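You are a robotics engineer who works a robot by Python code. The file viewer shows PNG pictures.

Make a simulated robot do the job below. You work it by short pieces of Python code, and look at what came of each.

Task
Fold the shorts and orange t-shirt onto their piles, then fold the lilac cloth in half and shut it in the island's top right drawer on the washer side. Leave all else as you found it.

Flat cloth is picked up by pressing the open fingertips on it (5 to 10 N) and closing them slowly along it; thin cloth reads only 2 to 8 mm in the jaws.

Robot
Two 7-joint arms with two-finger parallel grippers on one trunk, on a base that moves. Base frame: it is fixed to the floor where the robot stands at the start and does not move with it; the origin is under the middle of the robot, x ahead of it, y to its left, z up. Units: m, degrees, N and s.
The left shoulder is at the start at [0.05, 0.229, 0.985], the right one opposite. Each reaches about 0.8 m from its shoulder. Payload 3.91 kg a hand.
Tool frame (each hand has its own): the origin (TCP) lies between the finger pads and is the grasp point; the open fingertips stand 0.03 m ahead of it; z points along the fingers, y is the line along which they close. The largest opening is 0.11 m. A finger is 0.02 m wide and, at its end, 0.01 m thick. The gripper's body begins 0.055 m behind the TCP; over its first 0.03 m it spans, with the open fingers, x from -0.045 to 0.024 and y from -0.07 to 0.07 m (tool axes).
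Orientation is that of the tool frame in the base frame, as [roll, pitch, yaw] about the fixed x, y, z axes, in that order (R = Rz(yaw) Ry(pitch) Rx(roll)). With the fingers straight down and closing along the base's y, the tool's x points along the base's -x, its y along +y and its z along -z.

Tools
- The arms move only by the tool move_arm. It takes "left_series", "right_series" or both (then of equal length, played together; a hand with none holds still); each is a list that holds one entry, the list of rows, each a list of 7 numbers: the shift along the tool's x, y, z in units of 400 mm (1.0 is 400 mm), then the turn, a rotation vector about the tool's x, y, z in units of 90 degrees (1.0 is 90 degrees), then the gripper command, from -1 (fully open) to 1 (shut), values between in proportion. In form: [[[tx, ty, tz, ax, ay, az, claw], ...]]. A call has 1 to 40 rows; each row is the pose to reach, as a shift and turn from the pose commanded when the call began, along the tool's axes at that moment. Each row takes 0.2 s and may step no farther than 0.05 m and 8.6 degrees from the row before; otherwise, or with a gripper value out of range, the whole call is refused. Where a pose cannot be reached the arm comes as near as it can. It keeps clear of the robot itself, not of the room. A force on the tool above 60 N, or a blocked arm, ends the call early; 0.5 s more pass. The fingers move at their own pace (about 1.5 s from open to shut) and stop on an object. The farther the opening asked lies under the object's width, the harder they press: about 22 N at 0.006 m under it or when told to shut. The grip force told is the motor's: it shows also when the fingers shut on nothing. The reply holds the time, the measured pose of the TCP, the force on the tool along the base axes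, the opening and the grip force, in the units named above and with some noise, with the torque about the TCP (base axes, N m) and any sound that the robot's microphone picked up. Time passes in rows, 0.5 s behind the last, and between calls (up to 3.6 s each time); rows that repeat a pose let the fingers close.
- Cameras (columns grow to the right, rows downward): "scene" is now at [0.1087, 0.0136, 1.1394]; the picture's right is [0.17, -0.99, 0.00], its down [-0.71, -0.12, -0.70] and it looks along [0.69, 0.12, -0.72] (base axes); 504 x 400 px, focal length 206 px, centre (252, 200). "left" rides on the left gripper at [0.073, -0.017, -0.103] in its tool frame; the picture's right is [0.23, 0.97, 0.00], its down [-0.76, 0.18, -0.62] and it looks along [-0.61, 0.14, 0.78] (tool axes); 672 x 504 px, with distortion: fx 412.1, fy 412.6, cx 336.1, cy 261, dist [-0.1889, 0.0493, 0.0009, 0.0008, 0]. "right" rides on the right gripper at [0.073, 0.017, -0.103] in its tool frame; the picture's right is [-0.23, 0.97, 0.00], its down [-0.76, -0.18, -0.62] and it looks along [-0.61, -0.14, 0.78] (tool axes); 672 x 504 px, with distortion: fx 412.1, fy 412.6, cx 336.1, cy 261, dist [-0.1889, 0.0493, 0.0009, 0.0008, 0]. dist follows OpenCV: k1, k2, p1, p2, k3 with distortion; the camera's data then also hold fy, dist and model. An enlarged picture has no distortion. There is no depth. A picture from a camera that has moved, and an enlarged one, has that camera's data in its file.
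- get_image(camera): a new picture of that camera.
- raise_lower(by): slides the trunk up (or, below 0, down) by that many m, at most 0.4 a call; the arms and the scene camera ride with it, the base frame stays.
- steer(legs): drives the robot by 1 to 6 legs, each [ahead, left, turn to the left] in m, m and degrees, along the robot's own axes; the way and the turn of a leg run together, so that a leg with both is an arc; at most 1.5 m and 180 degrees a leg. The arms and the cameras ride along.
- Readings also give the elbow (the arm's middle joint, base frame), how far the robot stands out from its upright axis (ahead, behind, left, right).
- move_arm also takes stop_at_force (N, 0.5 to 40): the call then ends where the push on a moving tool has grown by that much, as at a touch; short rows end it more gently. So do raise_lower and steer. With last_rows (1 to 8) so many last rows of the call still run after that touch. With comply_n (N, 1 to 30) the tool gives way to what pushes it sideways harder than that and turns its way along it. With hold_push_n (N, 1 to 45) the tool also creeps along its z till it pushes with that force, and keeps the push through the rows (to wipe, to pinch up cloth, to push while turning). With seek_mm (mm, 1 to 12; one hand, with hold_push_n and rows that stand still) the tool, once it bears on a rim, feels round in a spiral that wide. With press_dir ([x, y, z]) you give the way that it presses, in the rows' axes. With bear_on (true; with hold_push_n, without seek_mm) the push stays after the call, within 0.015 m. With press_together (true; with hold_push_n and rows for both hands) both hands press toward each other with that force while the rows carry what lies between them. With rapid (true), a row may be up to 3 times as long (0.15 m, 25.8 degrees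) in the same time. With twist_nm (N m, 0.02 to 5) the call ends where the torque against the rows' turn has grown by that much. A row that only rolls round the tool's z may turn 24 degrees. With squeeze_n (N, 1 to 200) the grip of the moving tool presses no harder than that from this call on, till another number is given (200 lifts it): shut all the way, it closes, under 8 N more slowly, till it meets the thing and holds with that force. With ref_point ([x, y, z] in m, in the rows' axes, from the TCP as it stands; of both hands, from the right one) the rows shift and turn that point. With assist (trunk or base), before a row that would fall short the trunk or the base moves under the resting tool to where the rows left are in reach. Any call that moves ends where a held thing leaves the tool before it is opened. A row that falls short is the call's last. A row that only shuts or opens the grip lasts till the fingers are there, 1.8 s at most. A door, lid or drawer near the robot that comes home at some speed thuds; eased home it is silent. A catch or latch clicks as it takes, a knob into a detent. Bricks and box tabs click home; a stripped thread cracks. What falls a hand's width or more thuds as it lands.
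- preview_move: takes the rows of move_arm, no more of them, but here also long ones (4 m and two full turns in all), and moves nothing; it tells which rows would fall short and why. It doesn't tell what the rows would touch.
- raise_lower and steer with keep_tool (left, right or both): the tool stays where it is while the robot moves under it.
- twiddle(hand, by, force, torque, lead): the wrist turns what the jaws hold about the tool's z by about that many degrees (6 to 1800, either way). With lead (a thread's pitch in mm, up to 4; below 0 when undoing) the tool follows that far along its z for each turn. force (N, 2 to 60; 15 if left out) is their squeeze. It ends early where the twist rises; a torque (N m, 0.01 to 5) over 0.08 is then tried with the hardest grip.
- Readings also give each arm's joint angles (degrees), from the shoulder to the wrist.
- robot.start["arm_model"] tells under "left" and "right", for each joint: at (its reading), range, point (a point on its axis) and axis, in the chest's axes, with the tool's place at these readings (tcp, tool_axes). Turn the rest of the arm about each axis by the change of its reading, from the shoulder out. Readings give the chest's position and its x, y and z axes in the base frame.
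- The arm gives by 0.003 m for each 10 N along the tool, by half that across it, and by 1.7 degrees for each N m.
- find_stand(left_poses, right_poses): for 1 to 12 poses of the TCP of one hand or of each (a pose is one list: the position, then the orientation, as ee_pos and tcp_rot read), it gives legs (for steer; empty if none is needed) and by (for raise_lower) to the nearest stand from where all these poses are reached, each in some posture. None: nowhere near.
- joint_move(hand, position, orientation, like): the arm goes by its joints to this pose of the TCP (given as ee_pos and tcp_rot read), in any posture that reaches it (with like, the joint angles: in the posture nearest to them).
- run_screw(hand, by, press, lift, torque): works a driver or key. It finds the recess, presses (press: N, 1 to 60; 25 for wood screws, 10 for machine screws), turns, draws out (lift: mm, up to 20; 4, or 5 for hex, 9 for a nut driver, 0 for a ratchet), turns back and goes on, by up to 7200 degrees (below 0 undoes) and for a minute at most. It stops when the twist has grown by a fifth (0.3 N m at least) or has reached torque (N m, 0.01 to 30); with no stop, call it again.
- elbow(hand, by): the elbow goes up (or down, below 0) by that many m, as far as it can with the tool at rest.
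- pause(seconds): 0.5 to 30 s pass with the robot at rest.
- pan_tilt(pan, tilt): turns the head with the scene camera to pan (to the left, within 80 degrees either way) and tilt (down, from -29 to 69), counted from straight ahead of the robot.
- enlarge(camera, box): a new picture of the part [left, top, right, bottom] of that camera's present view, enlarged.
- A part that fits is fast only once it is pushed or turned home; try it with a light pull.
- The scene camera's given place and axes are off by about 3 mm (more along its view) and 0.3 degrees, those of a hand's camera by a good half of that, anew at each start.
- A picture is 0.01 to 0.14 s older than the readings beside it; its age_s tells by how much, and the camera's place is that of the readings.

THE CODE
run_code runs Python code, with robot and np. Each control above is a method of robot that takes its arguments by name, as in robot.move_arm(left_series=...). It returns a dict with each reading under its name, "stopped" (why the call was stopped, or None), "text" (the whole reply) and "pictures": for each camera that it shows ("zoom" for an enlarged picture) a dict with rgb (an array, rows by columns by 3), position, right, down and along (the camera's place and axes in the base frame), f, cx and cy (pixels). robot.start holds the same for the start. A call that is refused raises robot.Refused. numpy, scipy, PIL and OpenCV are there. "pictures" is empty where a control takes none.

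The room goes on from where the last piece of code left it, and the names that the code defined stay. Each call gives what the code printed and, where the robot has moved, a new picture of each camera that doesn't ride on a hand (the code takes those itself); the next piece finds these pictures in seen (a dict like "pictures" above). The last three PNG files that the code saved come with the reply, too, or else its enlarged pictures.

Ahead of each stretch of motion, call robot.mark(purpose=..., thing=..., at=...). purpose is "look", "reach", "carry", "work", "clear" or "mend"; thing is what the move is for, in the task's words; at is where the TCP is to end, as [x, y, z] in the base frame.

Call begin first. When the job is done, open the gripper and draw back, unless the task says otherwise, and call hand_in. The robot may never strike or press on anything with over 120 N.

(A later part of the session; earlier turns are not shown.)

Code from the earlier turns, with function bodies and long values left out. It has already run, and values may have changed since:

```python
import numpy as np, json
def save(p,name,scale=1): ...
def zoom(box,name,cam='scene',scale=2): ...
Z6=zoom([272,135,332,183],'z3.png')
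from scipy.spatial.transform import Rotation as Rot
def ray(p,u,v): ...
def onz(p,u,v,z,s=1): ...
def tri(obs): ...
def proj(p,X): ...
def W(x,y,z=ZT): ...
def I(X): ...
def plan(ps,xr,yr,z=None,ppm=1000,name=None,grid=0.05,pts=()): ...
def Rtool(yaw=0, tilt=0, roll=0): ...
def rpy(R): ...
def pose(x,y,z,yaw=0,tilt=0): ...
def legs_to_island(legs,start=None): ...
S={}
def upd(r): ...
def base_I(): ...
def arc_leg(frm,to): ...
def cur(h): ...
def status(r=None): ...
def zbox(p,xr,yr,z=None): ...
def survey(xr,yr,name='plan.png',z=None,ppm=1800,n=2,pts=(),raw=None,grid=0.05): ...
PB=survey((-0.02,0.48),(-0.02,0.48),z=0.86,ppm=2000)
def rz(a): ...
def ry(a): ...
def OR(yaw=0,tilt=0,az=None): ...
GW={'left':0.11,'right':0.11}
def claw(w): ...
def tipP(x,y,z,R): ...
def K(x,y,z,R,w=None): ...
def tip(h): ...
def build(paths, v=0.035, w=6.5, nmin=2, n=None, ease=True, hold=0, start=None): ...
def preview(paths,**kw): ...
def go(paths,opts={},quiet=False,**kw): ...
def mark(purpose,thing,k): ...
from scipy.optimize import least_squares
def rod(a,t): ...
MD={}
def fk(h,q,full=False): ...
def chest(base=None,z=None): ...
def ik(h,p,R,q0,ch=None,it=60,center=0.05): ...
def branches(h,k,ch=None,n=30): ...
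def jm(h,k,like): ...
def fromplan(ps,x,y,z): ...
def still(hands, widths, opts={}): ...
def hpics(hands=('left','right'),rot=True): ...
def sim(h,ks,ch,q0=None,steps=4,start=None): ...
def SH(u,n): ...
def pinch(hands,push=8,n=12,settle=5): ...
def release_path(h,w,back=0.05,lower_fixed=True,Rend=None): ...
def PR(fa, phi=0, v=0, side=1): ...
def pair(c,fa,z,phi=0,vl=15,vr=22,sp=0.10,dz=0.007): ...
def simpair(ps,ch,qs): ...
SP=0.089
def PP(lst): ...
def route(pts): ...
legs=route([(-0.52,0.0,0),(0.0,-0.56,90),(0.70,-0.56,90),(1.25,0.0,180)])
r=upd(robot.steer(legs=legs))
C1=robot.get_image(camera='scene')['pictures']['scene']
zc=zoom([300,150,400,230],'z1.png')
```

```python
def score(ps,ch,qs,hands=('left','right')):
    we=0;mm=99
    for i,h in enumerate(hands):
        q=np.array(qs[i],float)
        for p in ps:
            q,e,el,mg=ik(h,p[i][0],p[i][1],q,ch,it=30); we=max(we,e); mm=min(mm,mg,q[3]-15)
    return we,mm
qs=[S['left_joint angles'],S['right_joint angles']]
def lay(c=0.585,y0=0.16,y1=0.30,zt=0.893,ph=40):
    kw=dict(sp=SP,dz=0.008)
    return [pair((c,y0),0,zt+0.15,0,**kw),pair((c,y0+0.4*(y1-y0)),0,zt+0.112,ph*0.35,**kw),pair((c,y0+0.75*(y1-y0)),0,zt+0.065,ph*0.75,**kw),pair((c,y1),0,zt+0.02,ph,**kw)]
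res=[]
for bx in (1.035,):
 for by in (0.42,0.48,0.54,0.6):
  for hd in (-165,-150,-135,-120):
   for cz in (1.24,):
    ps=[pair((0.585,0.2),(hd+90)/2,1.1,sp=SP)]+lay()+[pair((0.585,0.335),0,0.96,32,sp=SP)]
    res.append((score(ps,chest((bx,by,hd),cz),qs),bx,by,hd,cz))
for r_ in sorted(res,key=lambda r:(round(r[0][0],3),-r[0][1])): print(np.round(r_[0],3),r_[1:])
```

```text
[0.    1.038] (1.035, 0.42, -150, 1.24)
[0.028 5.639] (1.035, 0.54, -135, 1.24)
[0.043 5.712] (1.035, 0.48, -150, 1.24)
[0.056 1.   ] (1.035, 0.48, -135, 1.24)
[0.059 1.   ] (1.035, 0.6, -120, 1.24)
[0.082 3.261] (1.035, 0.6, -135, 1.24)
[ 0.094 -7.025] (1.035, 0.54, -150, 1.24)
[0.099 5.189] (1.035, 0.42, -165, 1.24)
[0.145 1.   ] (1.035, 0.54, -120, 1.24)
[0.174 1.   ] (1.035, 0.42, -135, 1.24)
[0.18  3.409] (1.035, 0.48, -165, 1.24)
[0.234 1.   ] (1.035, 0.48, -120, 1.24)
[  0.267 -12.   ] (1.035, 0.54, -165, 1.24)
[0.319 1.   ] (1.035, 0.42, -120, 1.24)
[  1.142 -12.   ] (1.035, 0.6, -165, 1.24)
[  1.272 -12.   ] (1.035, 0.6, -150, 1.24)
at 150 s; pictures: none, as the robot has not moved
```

```python
import itertools,time
t0=time.time()
def lay(c=0.585,y0=0.16,y1=0.30,zt=0.893,ph=38,vl=21,vr=16):
    kw=dict(sp=SP,dz=0.008,vl=vl,vr=vr)
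    return [pair((c,y0),0,zt+0.15,0,**kw),pair((c,y0+0.4*(y1-y0)),0,zt+0.112,ph*0.35,**kw),pair((c,y0+0.75*(y1-y0)),0,zt+0.065,ph*0.75,**kw),pair((c,y1),0,zt+0.02,ph,**kw)]
res=[]
for by,hd in ((0.33,-165),(0.37,-165),(0.4,-155),(0.44,-150),(0.47,-150),(0.5,-140),(0.53,-140),(0.57,-130),(0.27,-180),(0.31,-180)):
   for cz in (1.14,1.2):
    ps=[pair((0.6,0.2),(hd+180)/2+20,1.08,sp=SP)]+lay()+[pair((0.585,0.33),0,0.955,32,sp=SP,vl=21,vr=16)]
    res.append((score(ps,chest((1.025,by,hd),cz),qs),by,hd,cz))
for r_ in sorted(res,key=lambda r:(round(r[0][0],3),-r[0][1])): print(np.round(r_[0],3),r_[1:])
print(time.time()-t0)
```

```text
[0.018 1.   ] (0.33, -165, 1.2)
[0.033 1.   ] (0.4, -155, 1.2)
[0.036 1.   ] (0.44, -150, 1.2)
[0.052 1.   ] (0.27, -180, 1.2)
[  0.057 -12.   ] (0.5, -140, 1.14)
[0.063 1.   ] (0.33, -165, 1.14)
[  0.067 -12.   ] (0.44, -150, 1.14)
[  0.114 -12.   ] (0.37, -165, 1.14)
[  1.035 -12.   ] (0.27, -180, 1.14)
[  1.078 -12.   ] (0.31, -180, 1.14)
[  1.087 -12.   ] (0.4, -155, 1.14)
[  1.104 -12.   ] (0.31, -180, 1.2)
[  1.11 -12.  ] (0.37, -165, 1.2)
[  1.122 -12.   ] (0.47, -150, 1.14)
[  1.152 -12.   ] (0.53, -140, 1.14)
[  1.159 -12.   ] (0.47, -150, 1.2)
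[  1.178 -12.   ] (0.57, -130, 1.14)
[  1.199 -12.   ] (0.53, -140, 1.2)
[  1.21 -12.  ] (0.5, -140, 1.2)
[  1.234 -12.   ] (0.57, -130, 1.2)
1.5322856903076172
at 150 s; pictures: none, as the robot has not moved
```

```python
def ik2(h,k,q0,ch):
    c,Rc=ch; p=Rc.T@(k[0]-c); R=Rc.T@k[1]; rg=MD[h][5].copy(); rg[3,0]=12
    def f(q):
        x,Rx=fk(h,q); m=np.minimum(q-rg[:,0],rg[:,1]-q)
        return np.r_[(x-p)*1000,Rot.from_matrix(R@Rx.T).as_rotvec()*250,0.1*np.maximum(0,25-m),0.004*(q-q0)]
    q0=np.clip(np.array(q0,float),rg[:,0]+0.5,rg[:,1]-0.5)
    s=least_squares(f,q0,bounds=(rg[:,0],rg[:,1]),max_nfev=40); q=s.x
    return q,np.linalg.norm(s.fun[:6])/1000,np.minimum(q-rg[:,0],rg[:,1]-q)
def score2(ps,ch,qs,hands=('left','right'),show=False):
    out=[]
    for i,h in enumerate(hands):
        q=qs[i]; we=0; mm=(99,0,0)
        for j,p in enumerate(ps):
            q,e,m=ik2(h,p[i],q,ch); we=max(we,e); mm=min(mm,(round(m.min()),int(m.argmin())+1,j))
            if show: print(h,j,round(e,4),q.round())
        out.append((round(float(we),3),mm))
    return out
for by,hd in ((0.27,-180),(0.33,-165),(0.39,-155),(0.43,-150),(0.49,-140),(0.55,-130),(0.6,-120)):
   for cz in (1.17,1.24):
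    ps=lay()+[pair((0.585,0.33),0,0.955,32,sp=SP,vl=21,vr=16)]
    print(by,hd,cz,score2(ps,chest((1.025,by,hd),cz),[[88,10,-82,79,80,-83,24],[80,20,-67,60,88,-100,-115]]))
```

```text
0.27 -180 1.17 [(0.0, (3, 2, 3)), (0.001, (0, 2, 0))]
0.27 -180 1.24 [(0.0, (3, 2, 3)), (0.0, (2, 2, 0))]
0.33 -165 1.17 [(0.0, (0, 2, 3)), (0.0, (16, 2, 0))]
0.33 -165 1.24 [(0.0, (0, 2, 3)), (0.0, (18, 2, 0))]
0.39 -155 1.17 [(0.0, (2, 2, 3)), (0.0, (20, 2, 0))]
0.39 -155 1.24 [(0.0, (1, 2, 4)), (0.0, (23, 2, 0))]
0.43 -150 1.17 [(0.0, (4, 2, 4)), (0.0, (19, 6, 0))]
0.43 -150 1.24 [(0.0, (4, 2, 4)), (0.0, (22, 2, 0))]
0.49 -140 1.17 [(0.0, (6, 2, 4)), (0.0, (16, 4, 0))]
0.49 -140 1.24 [(0.0, (6, 2, 4)), (0.0, (22, 4, 0))]
0.55 -130 1.17 [(0.0, (6, 2, 4)), (0.001, (6, 4, 0))]
0.55 -130 1.24 [(0.0, (7, 2, 4)), (0.0, (15, 4, 0))]
0.6 -120 1.17 [(0.0, (3, 2, 4)), (0.001, (3, 4, 0))]
0.6 -120 1.24 [(0.0, (3, 2, 4)), (0.0, (13, 4, 0))]
at 150 s; pictures: none, as the robot has not moved
```

```python
mark('carry','orange t-shirt',W(0.70,0.23,1.13))
r=upd(robot.steer(legs=route([(1.035,0.505,220)]))); status(r)
kw=dict(sp=SP,dz=0.008,vl=20,vr=17)
ps=[pair((0.62,0.18),-25,1.08,**kw)]+lay()+[pair((0.585,0.33),0,0.955,32,**kw)]
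preview(PP(ps),v=0.025)
C2=robot.get_image(camera='scene')['pictures']['scene']; save(C2,'c2.png',2)
```

```text
t 155.2 base [   1.035    0.518 -141.   ] chest z 1.2444 stands [0.49, 0.3, 0.43, 0.46]
left [0.7322 0.2112 1.1351] z [-0.16  0.2  -0.97] x [ 0.61 -0.75 -0.25] F [ 0.  -0.5  0.4] w 0.0073 gf 19.3 q [90.1, 30.8, -76.5, 104.1, 97.6, -88.9, -16.1] elb [1.01 0.02 1.25]
right [0.6622 0.2942 1.1407] z [ 0.24 -0.29 -0.93] x [-0.58  0.73 -0.38] F [-0.3 -0.1 -0.6] w 0.0066 gf 13.2 q [86.4, 35.9, -72.2, 105.8, 99.5, -85.3, -19.2] elb [0.54 0.63 1.23]
23 rows; right hand would fall short: row 10, 11 (row 10: the arm is stretched; short by 0.005 m and 2.0 degrees; another posture of the arm reaches the last pose; with assist the robot looks for a place from which the rows are in reach)
at 156 s; pictures: scene, c2.png
```

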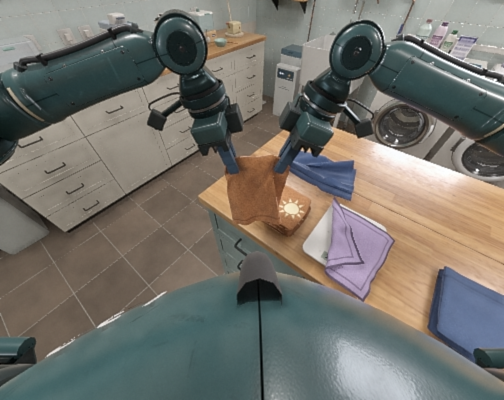

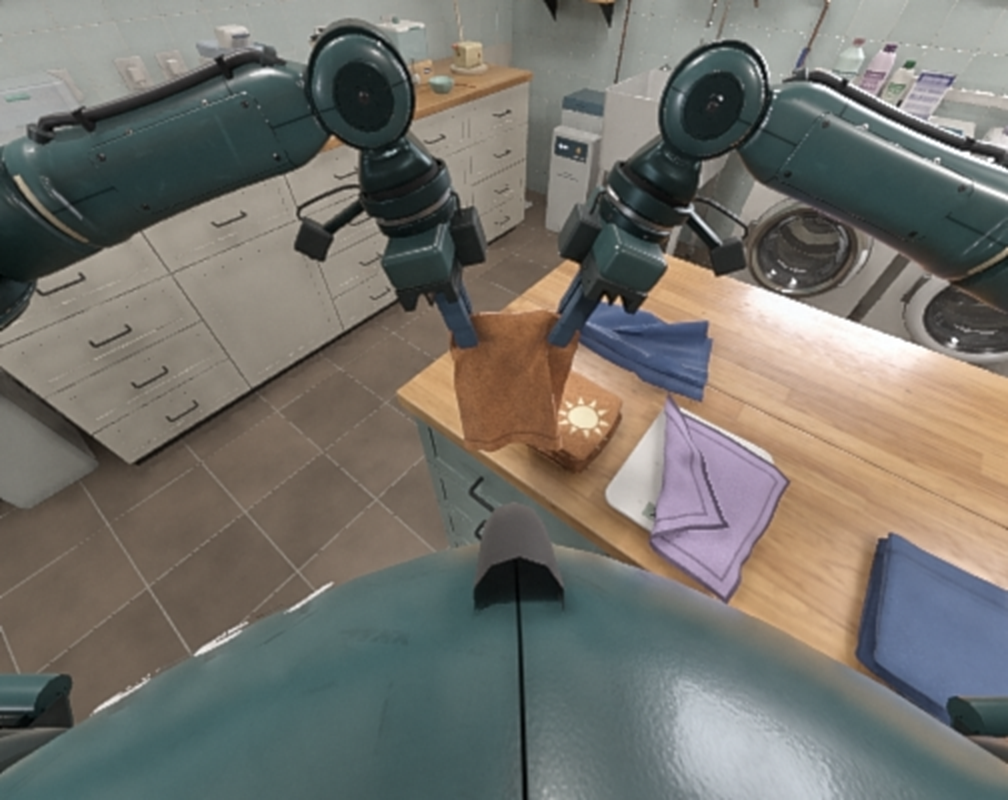

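```python
zd=zoom([255,175,325,240],'z2.png')
uv=proj(zd,np.array([W(0.582,0.2965,0.893),W(0.6494,0.338,0.893),W(0.5135,0.3284,0.893)]))*2; print(uv)
kw=dict(sp=SP,dz=0.008,vl=21,vr=16)
def lay(c=0.586,y0=0.168,y1=0.30,zt=0.893,ph=40):
    return [pair((c+0.003,y0),0,zt+0.155,9,**kw),pair((c,y0+0.4*(y1-y0)),0,zt+0.112,ph*0.48,**kw),pair((c,y0+0.75*(y1-y0)),0,zt+0.065,ph*0.78,**kw),pair((c,y1),0,zt+0.02,ph,**kw)]
ps=[pair((0.63,0.195),-22,1.085,4,sp=SP,dz=0.008,vl=18,vr=19)]+lay()+[pair((0.585,0.33),0,0.955,32,**kw)]
r=preview(PP(ps),v=0.025)
if 'every row' in r['text']:
    mark('carry','orange t-shirt',ps[1][0])
    r=go(PP(ps[:2]),v=0.02,w=5,hold=1)
    hp=hpics()
    z=zoom([225,130,345,245],'z1.png')
```

```text
[[494.3935 413.3474]
 [489.4761 686.1396]
 [744.1362 310.9387]]
22 rows; every row is in reach
t 159.3 base [   1.036    0.518 -141.   ] chest z 1.2441 stands [0.68, 0.3, 0.38, 0.31]
left [0.6448 0.1719 1.0755] z [-0.36 -0.14 -0.92] x [ 0.93 -0.05 -0.36] F [-0.1 -0.4  0. ] w 0.0073 gf 19.0 q [87.7, 21.9, -85.9, 95.5, 69.2, -80.8, 33.8] elb [0.97 0.05 1.23]
right [0.5363 0.1723 1.0845] z [ 0.27 -0.15 -0.95] x [-0.96 -0.04 -0.27] F [-0.1  0.  -0.7] w 0.0064 gf 13.5 q [87.1, 5.0, -74.4, 37.3, 93.8, -93.9, -109.3] elb [0.61 0.47 1.23]
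at 160 s; pictures: scene, left.png, right.png, z1.png
```

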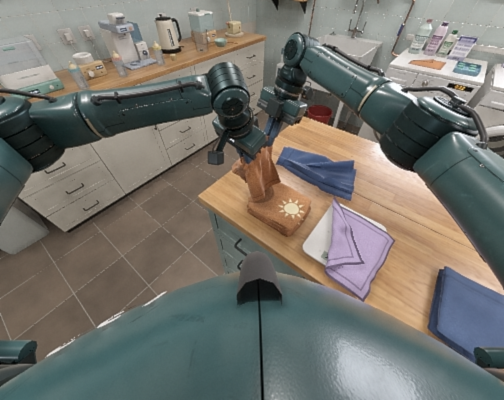

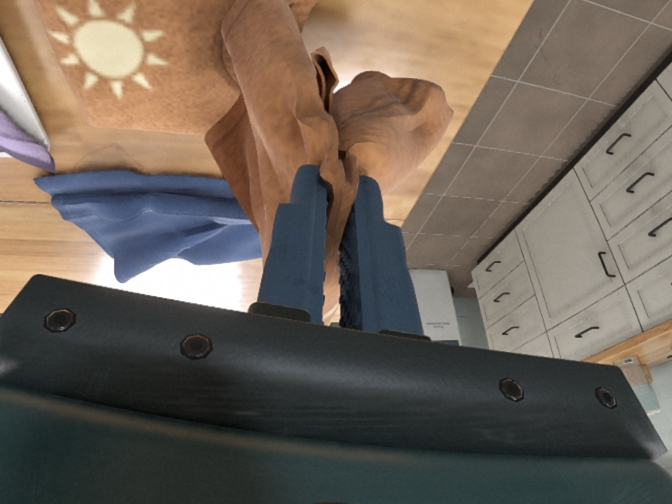

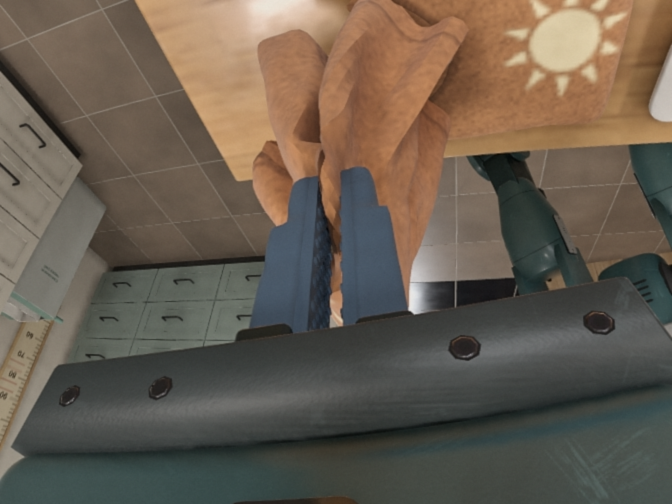

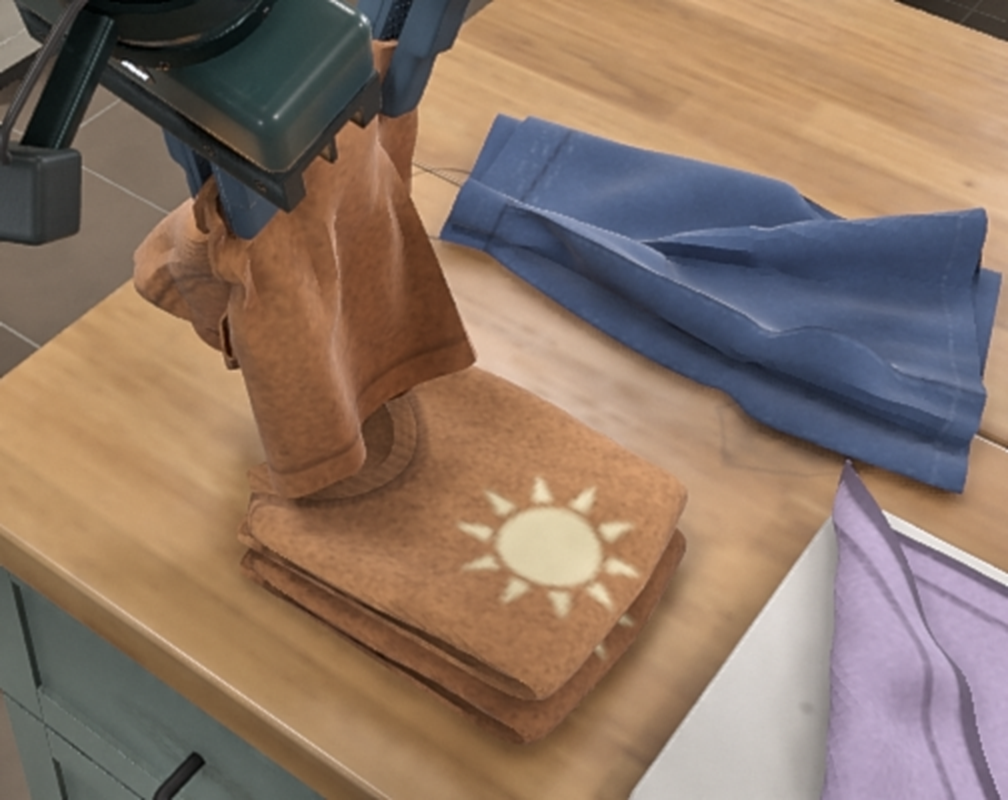

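```python
zt=0.893; c=0.586
ps=[pair((c,0.128),0,zt+0.15,24,**kw),pair((c,0.125),0,zt+0.12,28,**kw),pair((c,0.19),0,zt+0.105,31,**kw),pair((c,0.25),0,zt+0.07,35,**kw),pair((c,0.295),0,zt+0.032,39,**kw)]
r=preview(PP(ps),v=0.016)
if 'every row' in r['text']:
    mark('carry','orange t-shirt',ps[-1][0])
    r=go(PP(ps),v=0.016,w=5)
    hp=hpics()
    z=zoom([235,150,345,250],'z1.png')
```

```text
20 rows; every row is in reach
t 164.3 base [   1.036    0.518 -141.   ] chest z 1.2449 stands [0.58, 0.3, 0.3, 0.52]
left [0.641  0.313  0.9473] z [-0.36 -0.59 -0.73] x [ 0.93 -0.23 -0.28] F [ 0.  -0.9  0.4] w 0.007 gf 18.6 q [77.5, -10.7, -108.2, 85.9, 41.4, -97.1, 56.7] elb [0.86 0.18 1.17]
right [0.5327 0.3132 0.9553] z [ 0.28 -0.61 -0.74] x [-0.96 -0.18 -0.22] F [-0.6 -0.4 -0.5] w 0.0062 gf 13.2 q [55.5, 47.6, -66.9, 88.6, 98.3, -55.2, -120.5] elb [0.57 0.71 1.12]
at 164 s; pictures: scene, left.png, right.png, z1.png
```

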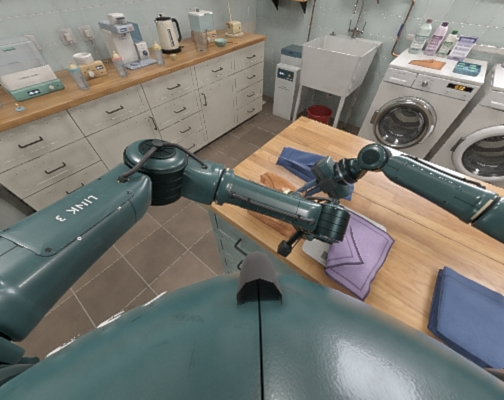

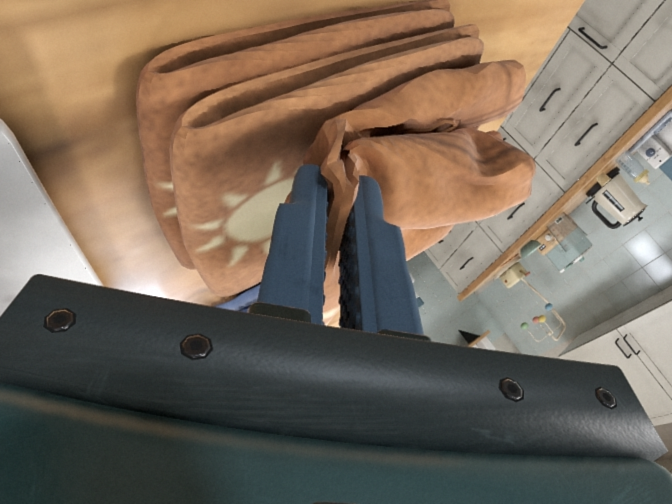

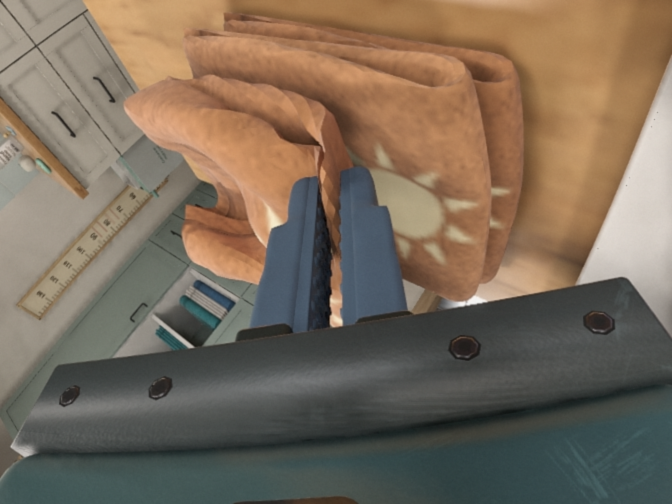

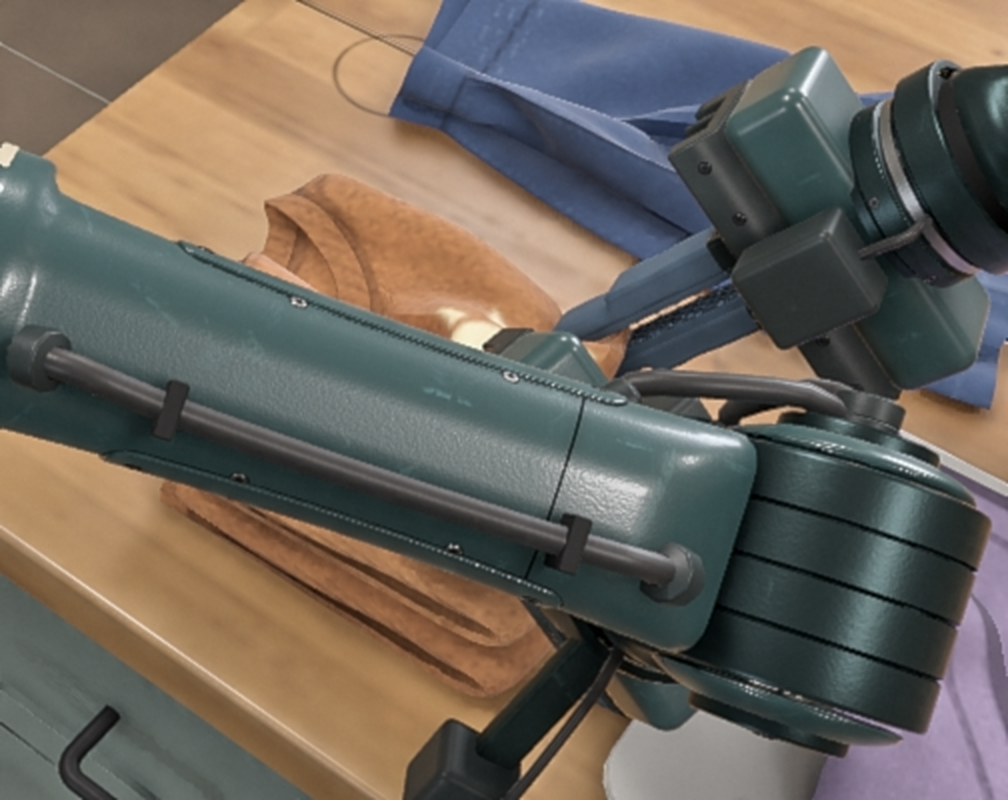

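```python
for n,uv,z_ in (('pile side a',(190,128),0.89),('pile side b',(478,40),0.888),('pile fold',(172,170),0.885),('hem corner',(522,66),0.903),('hem side',(430,72),0.902),('shoulder',(532,180),0.925)):
    print('L',n,I(onz(hp['left'],*uv,z_)).round(3))
for n,uv,z_ in (('pile side a',(455,86),0.897),('pile side b',(187,42),0.895),('pile fold',(490,180),0.892),('hem corner',(200,77),0.91),('hem side',(290,92),0.91),('shoulder',(128,105),0.925)):
    print('R',n,I(onz(hp['right'],*uv,z_)).round(3))
print(tip('left'),tip('right'))
z=zoom([280,10,560,260],'z1.png',cam='left',scale=1.5)
z=zoom([100,20,400,300],'z2.png',cam='right',scale=1.5)
```

```text
L pile side a [0.646 0.336 0.89 ]
L pile side b [0.655 0.19  0.888]
L pile fold [0.623 0.343 0.885]
L hem corner [0.646 0.162 0.903]
L hem side [0.655 0.238 0.902]
L shoulder [0.525 0.056 0.925]
R pile side a [0.511 0.326 0.897]
R pile side b [0.51  0.181 0.895]
R pile fold [0.554 0.338 0.892]
R hem corner [0.519 0.204 0.91 ]
R hem side [0.518 0.263 0.91 ]
R shoulder [0.536 0.137 0.925]
[0.6302 0.2954 0.9255] [0.5412 0.295  0.933 ]
at 164 s; pictures: z1.png, z2.png
```

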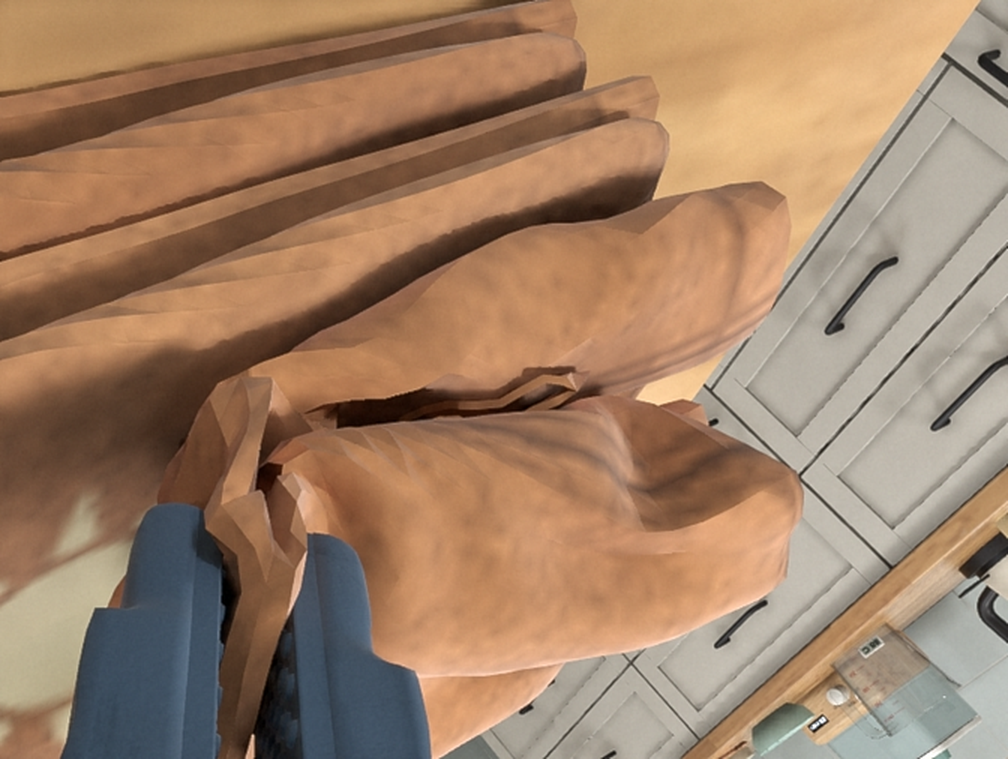

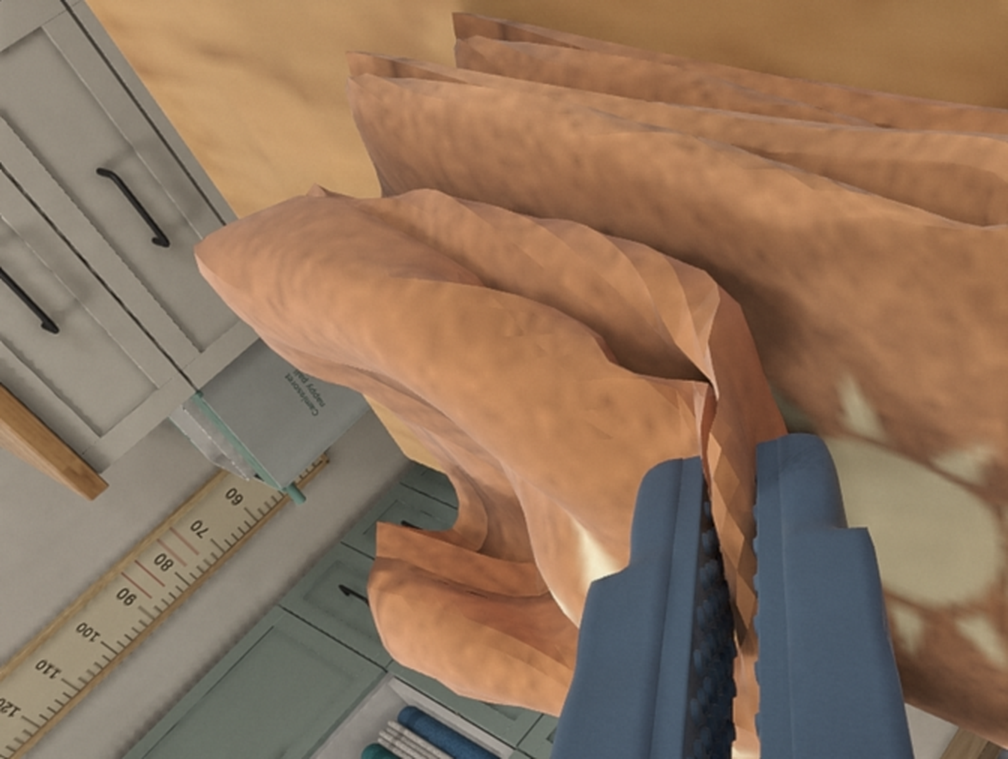

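```python
k=pair((0.584,0.306),0,zt+0.019,44,**kw)
r=preview(PP([k]),v=0.008)
mark('carry','orange t-shirt',k[0])
r=go(PP([k]),v=0.008,opts=dict(stop_at_force=5))
for h in GW: GW[h]=S[h+'_gripper_width']
p={h:release_path(h,0.036) for h in('left','right')}
k1=pair((0.584,0.345),0,zt+0.055,40,sp=0.115,dz=0.008,vl=21,vr=16)
p['left'][1]=k1[0]; p['right'][1]=k1[1]
r=preview(p,v=0.012)
if 'every row' in r['text']:
    mark('clear','orange t-shirt',p['left'][-1])
    r=go({h:p[h][:1] for h in p},n=3,hold=1,quiet=True)
    r=go({h:p[h][1:] for h in p},v=0.014)
    hp=hpics()
```

```text
3 rows; every row is in reach
t 165.5 base [   1.036    0.518 -141.   ] chest z 1.2449 stands [0.57, 0.3, 0.3, 0.53]
left [0.6393 0.3248 0.9319] z [-0.36 -0.65 -0.67] x [ 0.93 -0.25 -0.26] F [ 0.4 -0.8  0.9] w 0.007 gf 18.2 q [75.3, -15.6, -111.9, 80.7, 39.1, -99.2, 57.1] elb [0.86 0.21 1.16]
right [0.5311 0.3263 0.9408] z [ 0.27 -0.66 -0.69] x [-0.96 -0.19 -0.19] F [-0.4 -0.5  0. ] w 0.0062 gf 13.7 q [50.3, 50.1, -64.6, 89.5, 101.2, -50.2, -127.6] elb [0.58 0.73 1.12]
8 rows; every row is in reach
t 168.4 base [   1.036    0.518 -141.   ] chest z 1.245 stands [0.56, 0.3, 0.3, 0.55]
left [0.6519 0.3626 0.9693] z [-0.36 -0.6  -0.71] x [ 0.93 -0.23 -0.27] F [ 0.1 -0.5  0.2] w 0.0361 gf 0.0 q [77.6, -17.4, -106.4, 85.8, 43.3, -104.2, 59.4] elb [0.85 0.22 1.18]
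right [0.5179 0.3634 0.9783] z [ 0.27 -0.62 -0.73] x [-0.96 -0.18 -0.21] F [-0.4 -0.5 -0.5] w 0.0356 gf 0.1 q [53.0, 56.6, -62.5, 94.1, 102.8, -57.0, -124.6] elb [0.57 0.76 1.14]
at 168 s; pictures: scene, left.png, right.png
```

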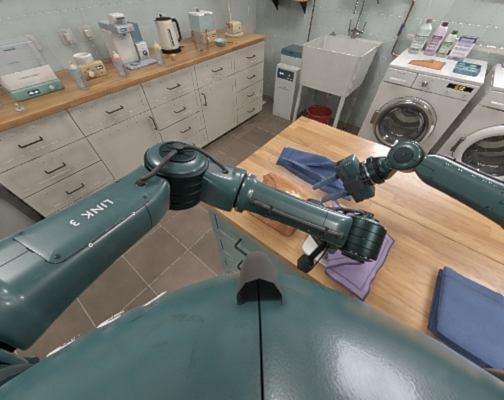

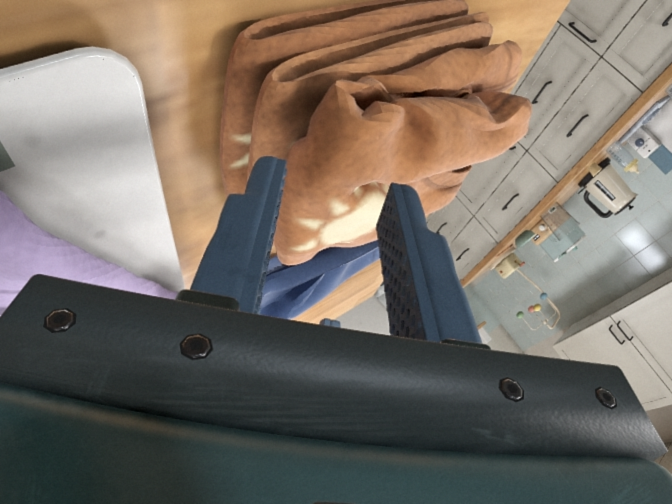

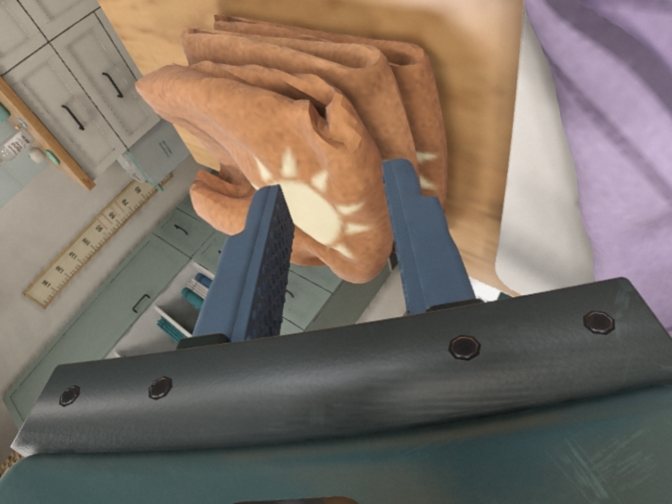

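```python
def rel(a,l,z,yaw=0,tilt=0,az=None,w=None,base=None):
    b=base_I() if base is None else base; h=np.radians(b[2])
    x=b[0]+a*np.cos(h)-l*np.sin(h); y=b[1]+a*np.sin(h)+l*np.cos(h)
    return K(x,y,z,OR(b[2]+yaw,tilt,None if az is None else b[2]+az),w)
p={'left':[K(0.66,0.32,1.03,PR(-15,25,18,1)),rel(0.47,0.25,1.10,yaw=0,tilt=20,w=0.1)],'right':[K(0.50,0.39,1.03,PR(165,25,14,-1)),rel(0.38,-0.27,1.10,yaw=70,tilt=0)]}
r=preview(p)
if 'every row' in r['text']:
    mark('clear','orange t-shirt',p['left'][-1])
    r=go(p)
    ze=zoom([240,165,325,245],'z1.png')
    hp=hpics(('right',))
    PS=survey((0.45,0.72),(0.08,0.40),z=0.915,ppm=2800,n=1)
```

```text
16 rows; every row is in reach
t 172.2 base [   1.036    0.518 -141.   ] chest z 1.245 stands [0.48, 0.3, 0.55, 0.56]
left [0.8359 0.0338 1.1279] z [-0.27 -0.21 -0.94] x [ 0.73  0.59 -0.34] F [-0.3 -0.1  0.2] w 0.1003 gf 0.1 q [82.9, 59.7, -69.4, 117.7, 77.0, -93.1, 55.0] elb [ 1.17 -0.    1.23]
right [0.5711 0.4882 1.13  ] z [-0.    0.01 -1.  ] x [-0.32  0.95  0.01] F [-0.5  0.2 -0.2] w 0.0356 gf 0.1 q [82.5, 63.2, -66.1, 120.2, 95.6, -107.0, -12.6] elb [0.56 0.77 1.23]
at 172 s; pictures: scene, z1.png, right.png, plan.png
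```

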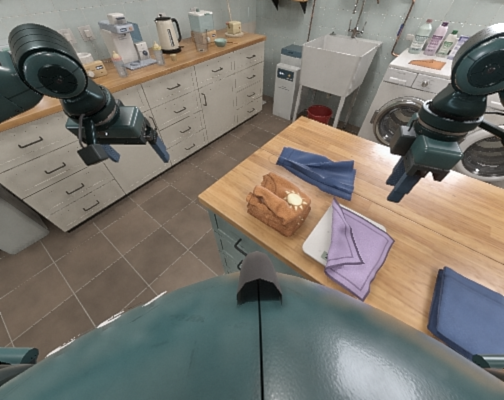

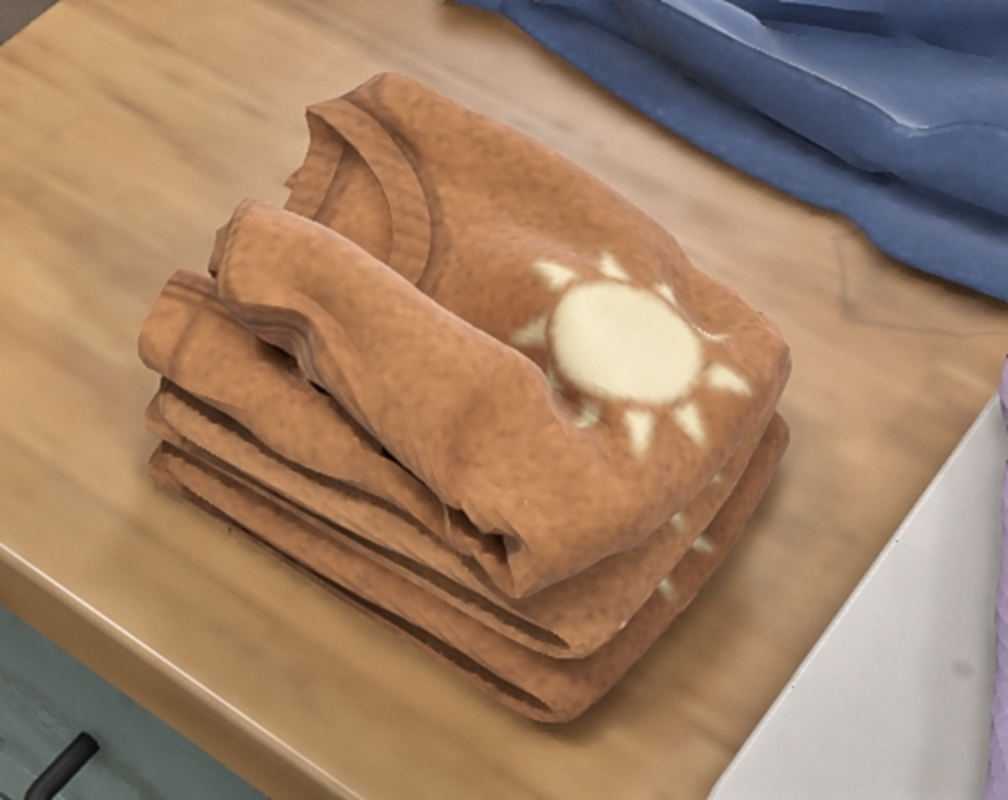

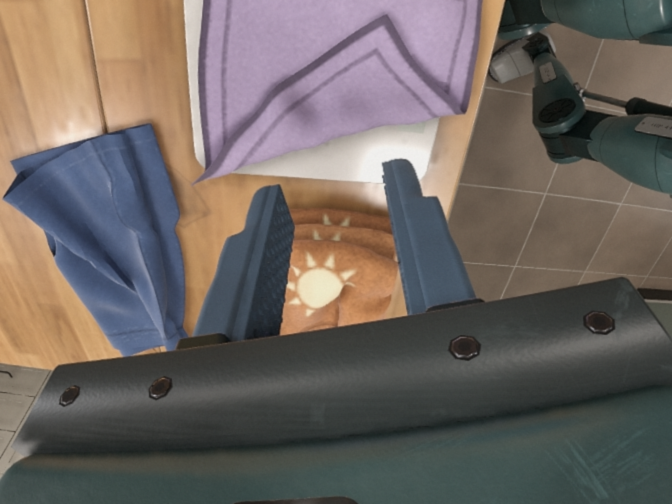

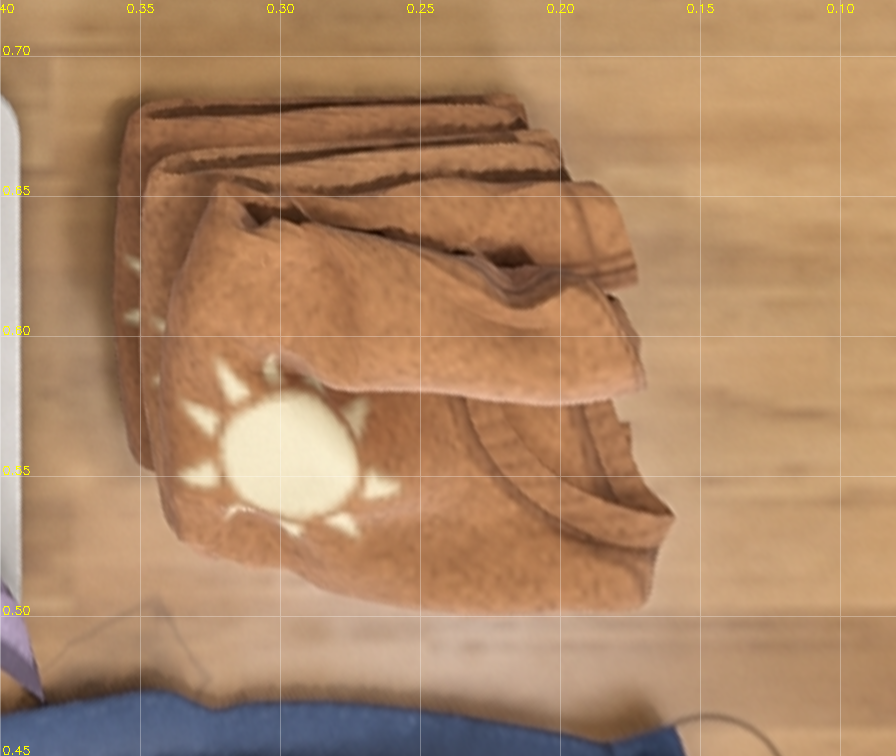

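```python
ql=S['left_joint angles']
for by,hd in ((0.47,180),(0.47,170),(0.52,170)):
    print(by,hd,score2([[K(0.62,0.24,0.92,OR(180,25))],[K(0.334,0.25,0.865,OR(195,28))],[K(0.36,0.25,1.06,OR(195,28))]],chest((1.025,by,hd),1.20),[ql],hands=('left',)))
mark('reach','orange t-shirt',K(0.60,0.24,0.98,OR(180,25)))
r=upd(robot.steer(legs=route([(1.025,0.49,175)]))); status(r)
C3=robot.get_image(camera='scene')['pictures']['scene']
zf=zoom(zbox(C3,(0.48,0.7),(0.12,0.38),0.92),'z1.png')
hp=hpics(('left',))
PS=survey((0.18,0.48),(0.03,0.48),z=0.863,ppm=2200)
```

```text
0.47 180 [(0.0, (10, 4, 0))]
0.47 170 [(0.0, (2, 4, 0))]
0.52 170 [(0.0, (4, 4, 0))]
t 174.8 base [   1.023    0.49  -185.6  ] chest z 1.2449 stands [0.48, 0.3, 0.55, 0.56]
left [0.5429 0.2856 1.1275] z [-0.34  0.04 -0.94] x [ 0.94 -0.09 -0.34] F [-0.3 -0.3  0.1] w 0.1003 gf 0.1 q [82.9, 59.5, -69.5, 117.7, 76.9, -93.3, 55.5] elb [0.75 0.03 1.23]
right [0.6745 0.7946 1.1301] z [ 0.    0.01 -1.  ] x [0.44 0.9  0.01] F [ 0.1  0.3 -0.2] w 0.0356 gf 0.1 q [82.5, 63.2, -66.1, 120.1, 95.6, -107.0, -12.7] elb [0.87 1.   1.23]
at 175 s; pictures: scene, z1.png, left.png, plan.png
```

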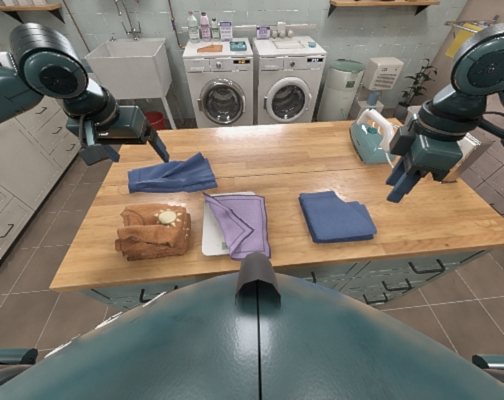

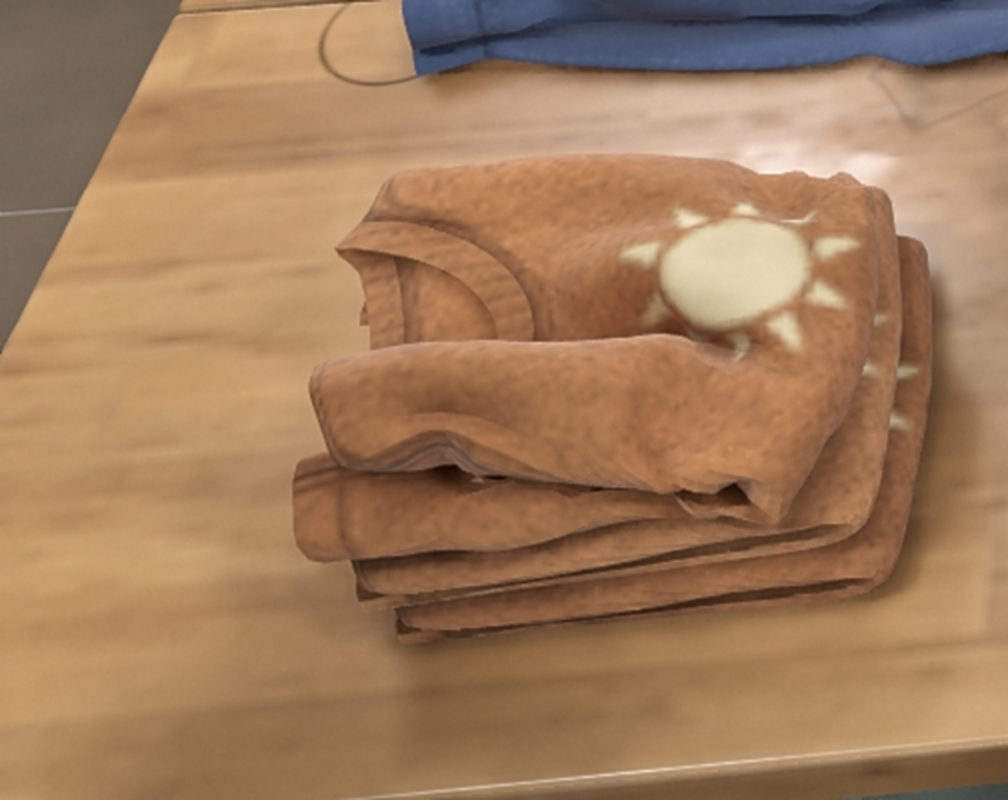

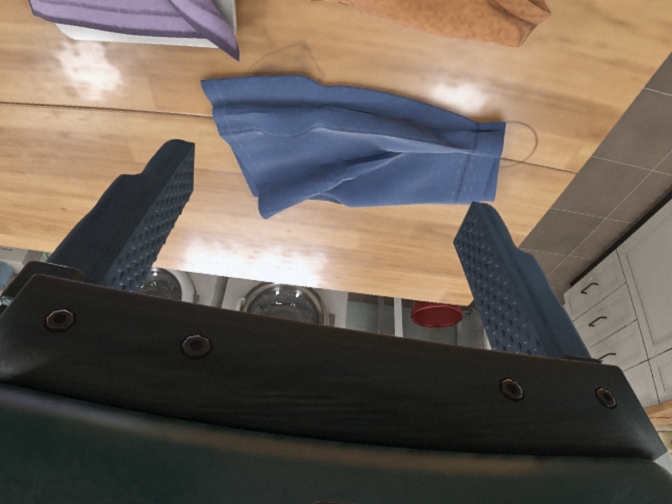

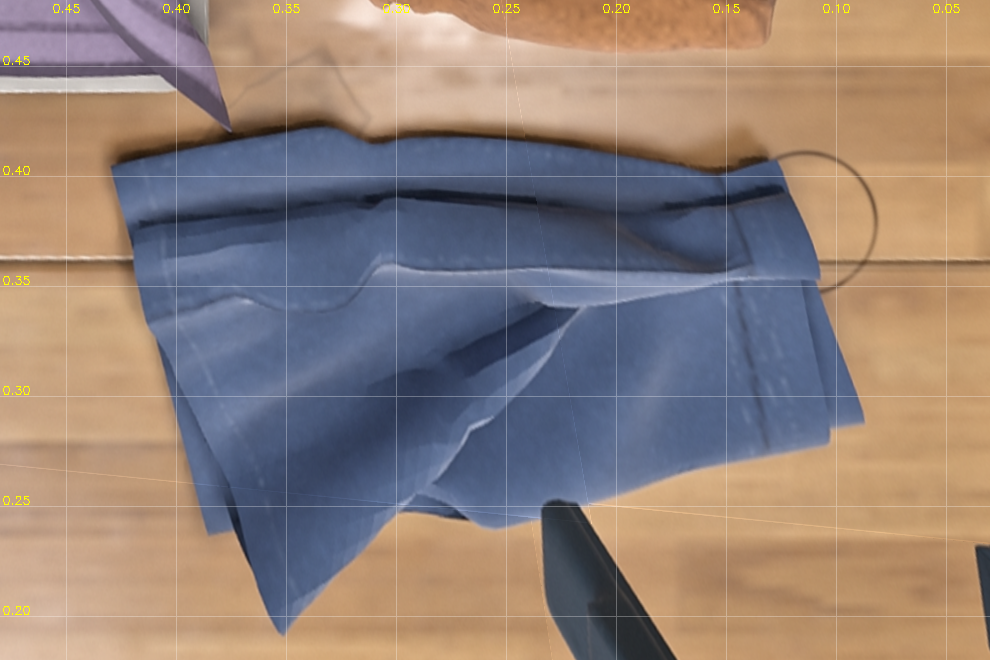

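```python
for n,a,b in (('hump neck end',(245,200),(322,362)),('crest',(535,362),(680,335)),('sun',(627,342),(735,272)),('collar tip',(306,108),(336,249)),('hem corner',(178,271),(302,460)),('fold corner',(520,597),(778,521)),('pile corner',(150,462),(398,630)),('seam arch',(290,312),(440,432))):
    X,e=tri([(ze,*a,2),(zf,*b,2)]); print(n,I(X).round(3),np.round(e,4))
```

```text
hump neck end [0.592 0.177 0.928] [0.0003 0.0003]
crest [0.583 0.281 0.917] [0.0013 0.0013]
sun [0.578 0.305 0.94 ] [0.0006 0.0006]
collar tip [0.543 0.164 0.923] [0. 0.]
hem corner [0.615 0.169 0.908] [0.0002 0.0002]
fold corner [0.654 0.323 0.915] [0.0004 0.0004]
pile corner [0.653 0.187 0.862] [0.0001 0.0001]
seam arch [0.606 0.206 0.906] [0.0011 0.0011]
at 175 s; pictures: none, as the robot has not moved
```

```python
Rp=OR(180,25)
p={'left':[K(0.575,0.24,0.975,Rp,0.065),K(0.584,0.24,0.935,Rp),K(0.604,0.24,0.917,Rp),K(0.622,0.24,0.905,Rp)]}
r=preview(p,v=0.02)
if 'every row' in r['text']:
    mark('work','orange t-shirt',p['left'][-1])
    r=go(p,v=0.02,quiet=True)
    r=still(('left',),[0.065]*5,dict(hold_push_n=5)); status(r); print(tip('left'))
    hp=hpics(('left',))
    z=zoom(zbox(C3,(0.48,0.7),(0.12,0.38),0.92),'z2.png')
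    mark('clear','orange t-shirt',K(0.6,0.245,1.0,Rp))
    r=go({'left':[K(0.622,0.24,0.95,Rp),K(0.55,0.25,1.01,OR(187,25),0.08),K(0.44,0.255,1.0,OR(192,25),0.09)]},v=0.025,quiet=True)
    z=zoom(zbox(C3,(0.48,0.7),(0.12,0.38),0.92),'z1.png')
```

```text
14 rows; every row is in reach
t 180.1 base [   1.023    0.49  -185.6  ] chest z 1.2449 stands [0.44, 0.3, 0.59, 0.56]
left [0.633  0.2413 0.9368] z [-0.43  0.01 -0.9 ] x [ 0.9   0.   -0.43] F [-3.  -0.2  7.9] w 0.0627 gf 0.3 q [52.4, 75.6, -82.3, 134.2, 37.5, -67.5, 75.1] elb [ 0.84 -0.02  1.19]
right [0.6749 0.795  1.1301] z [ 0.    0.01 -1.  ] x [0.44 0.9  0.01] F [ 0.   0.3 -0.1] w 0.0356 gf 0.1 q [82.5, 63.2, -66.1, 120.1, 95.6, -107.0, -12.7] elb [0.87 1.   1.23]
[0.6201 0.2415 0.9097]
at 183 s; pictures: scene, left.png, z2.png, z1.png
```

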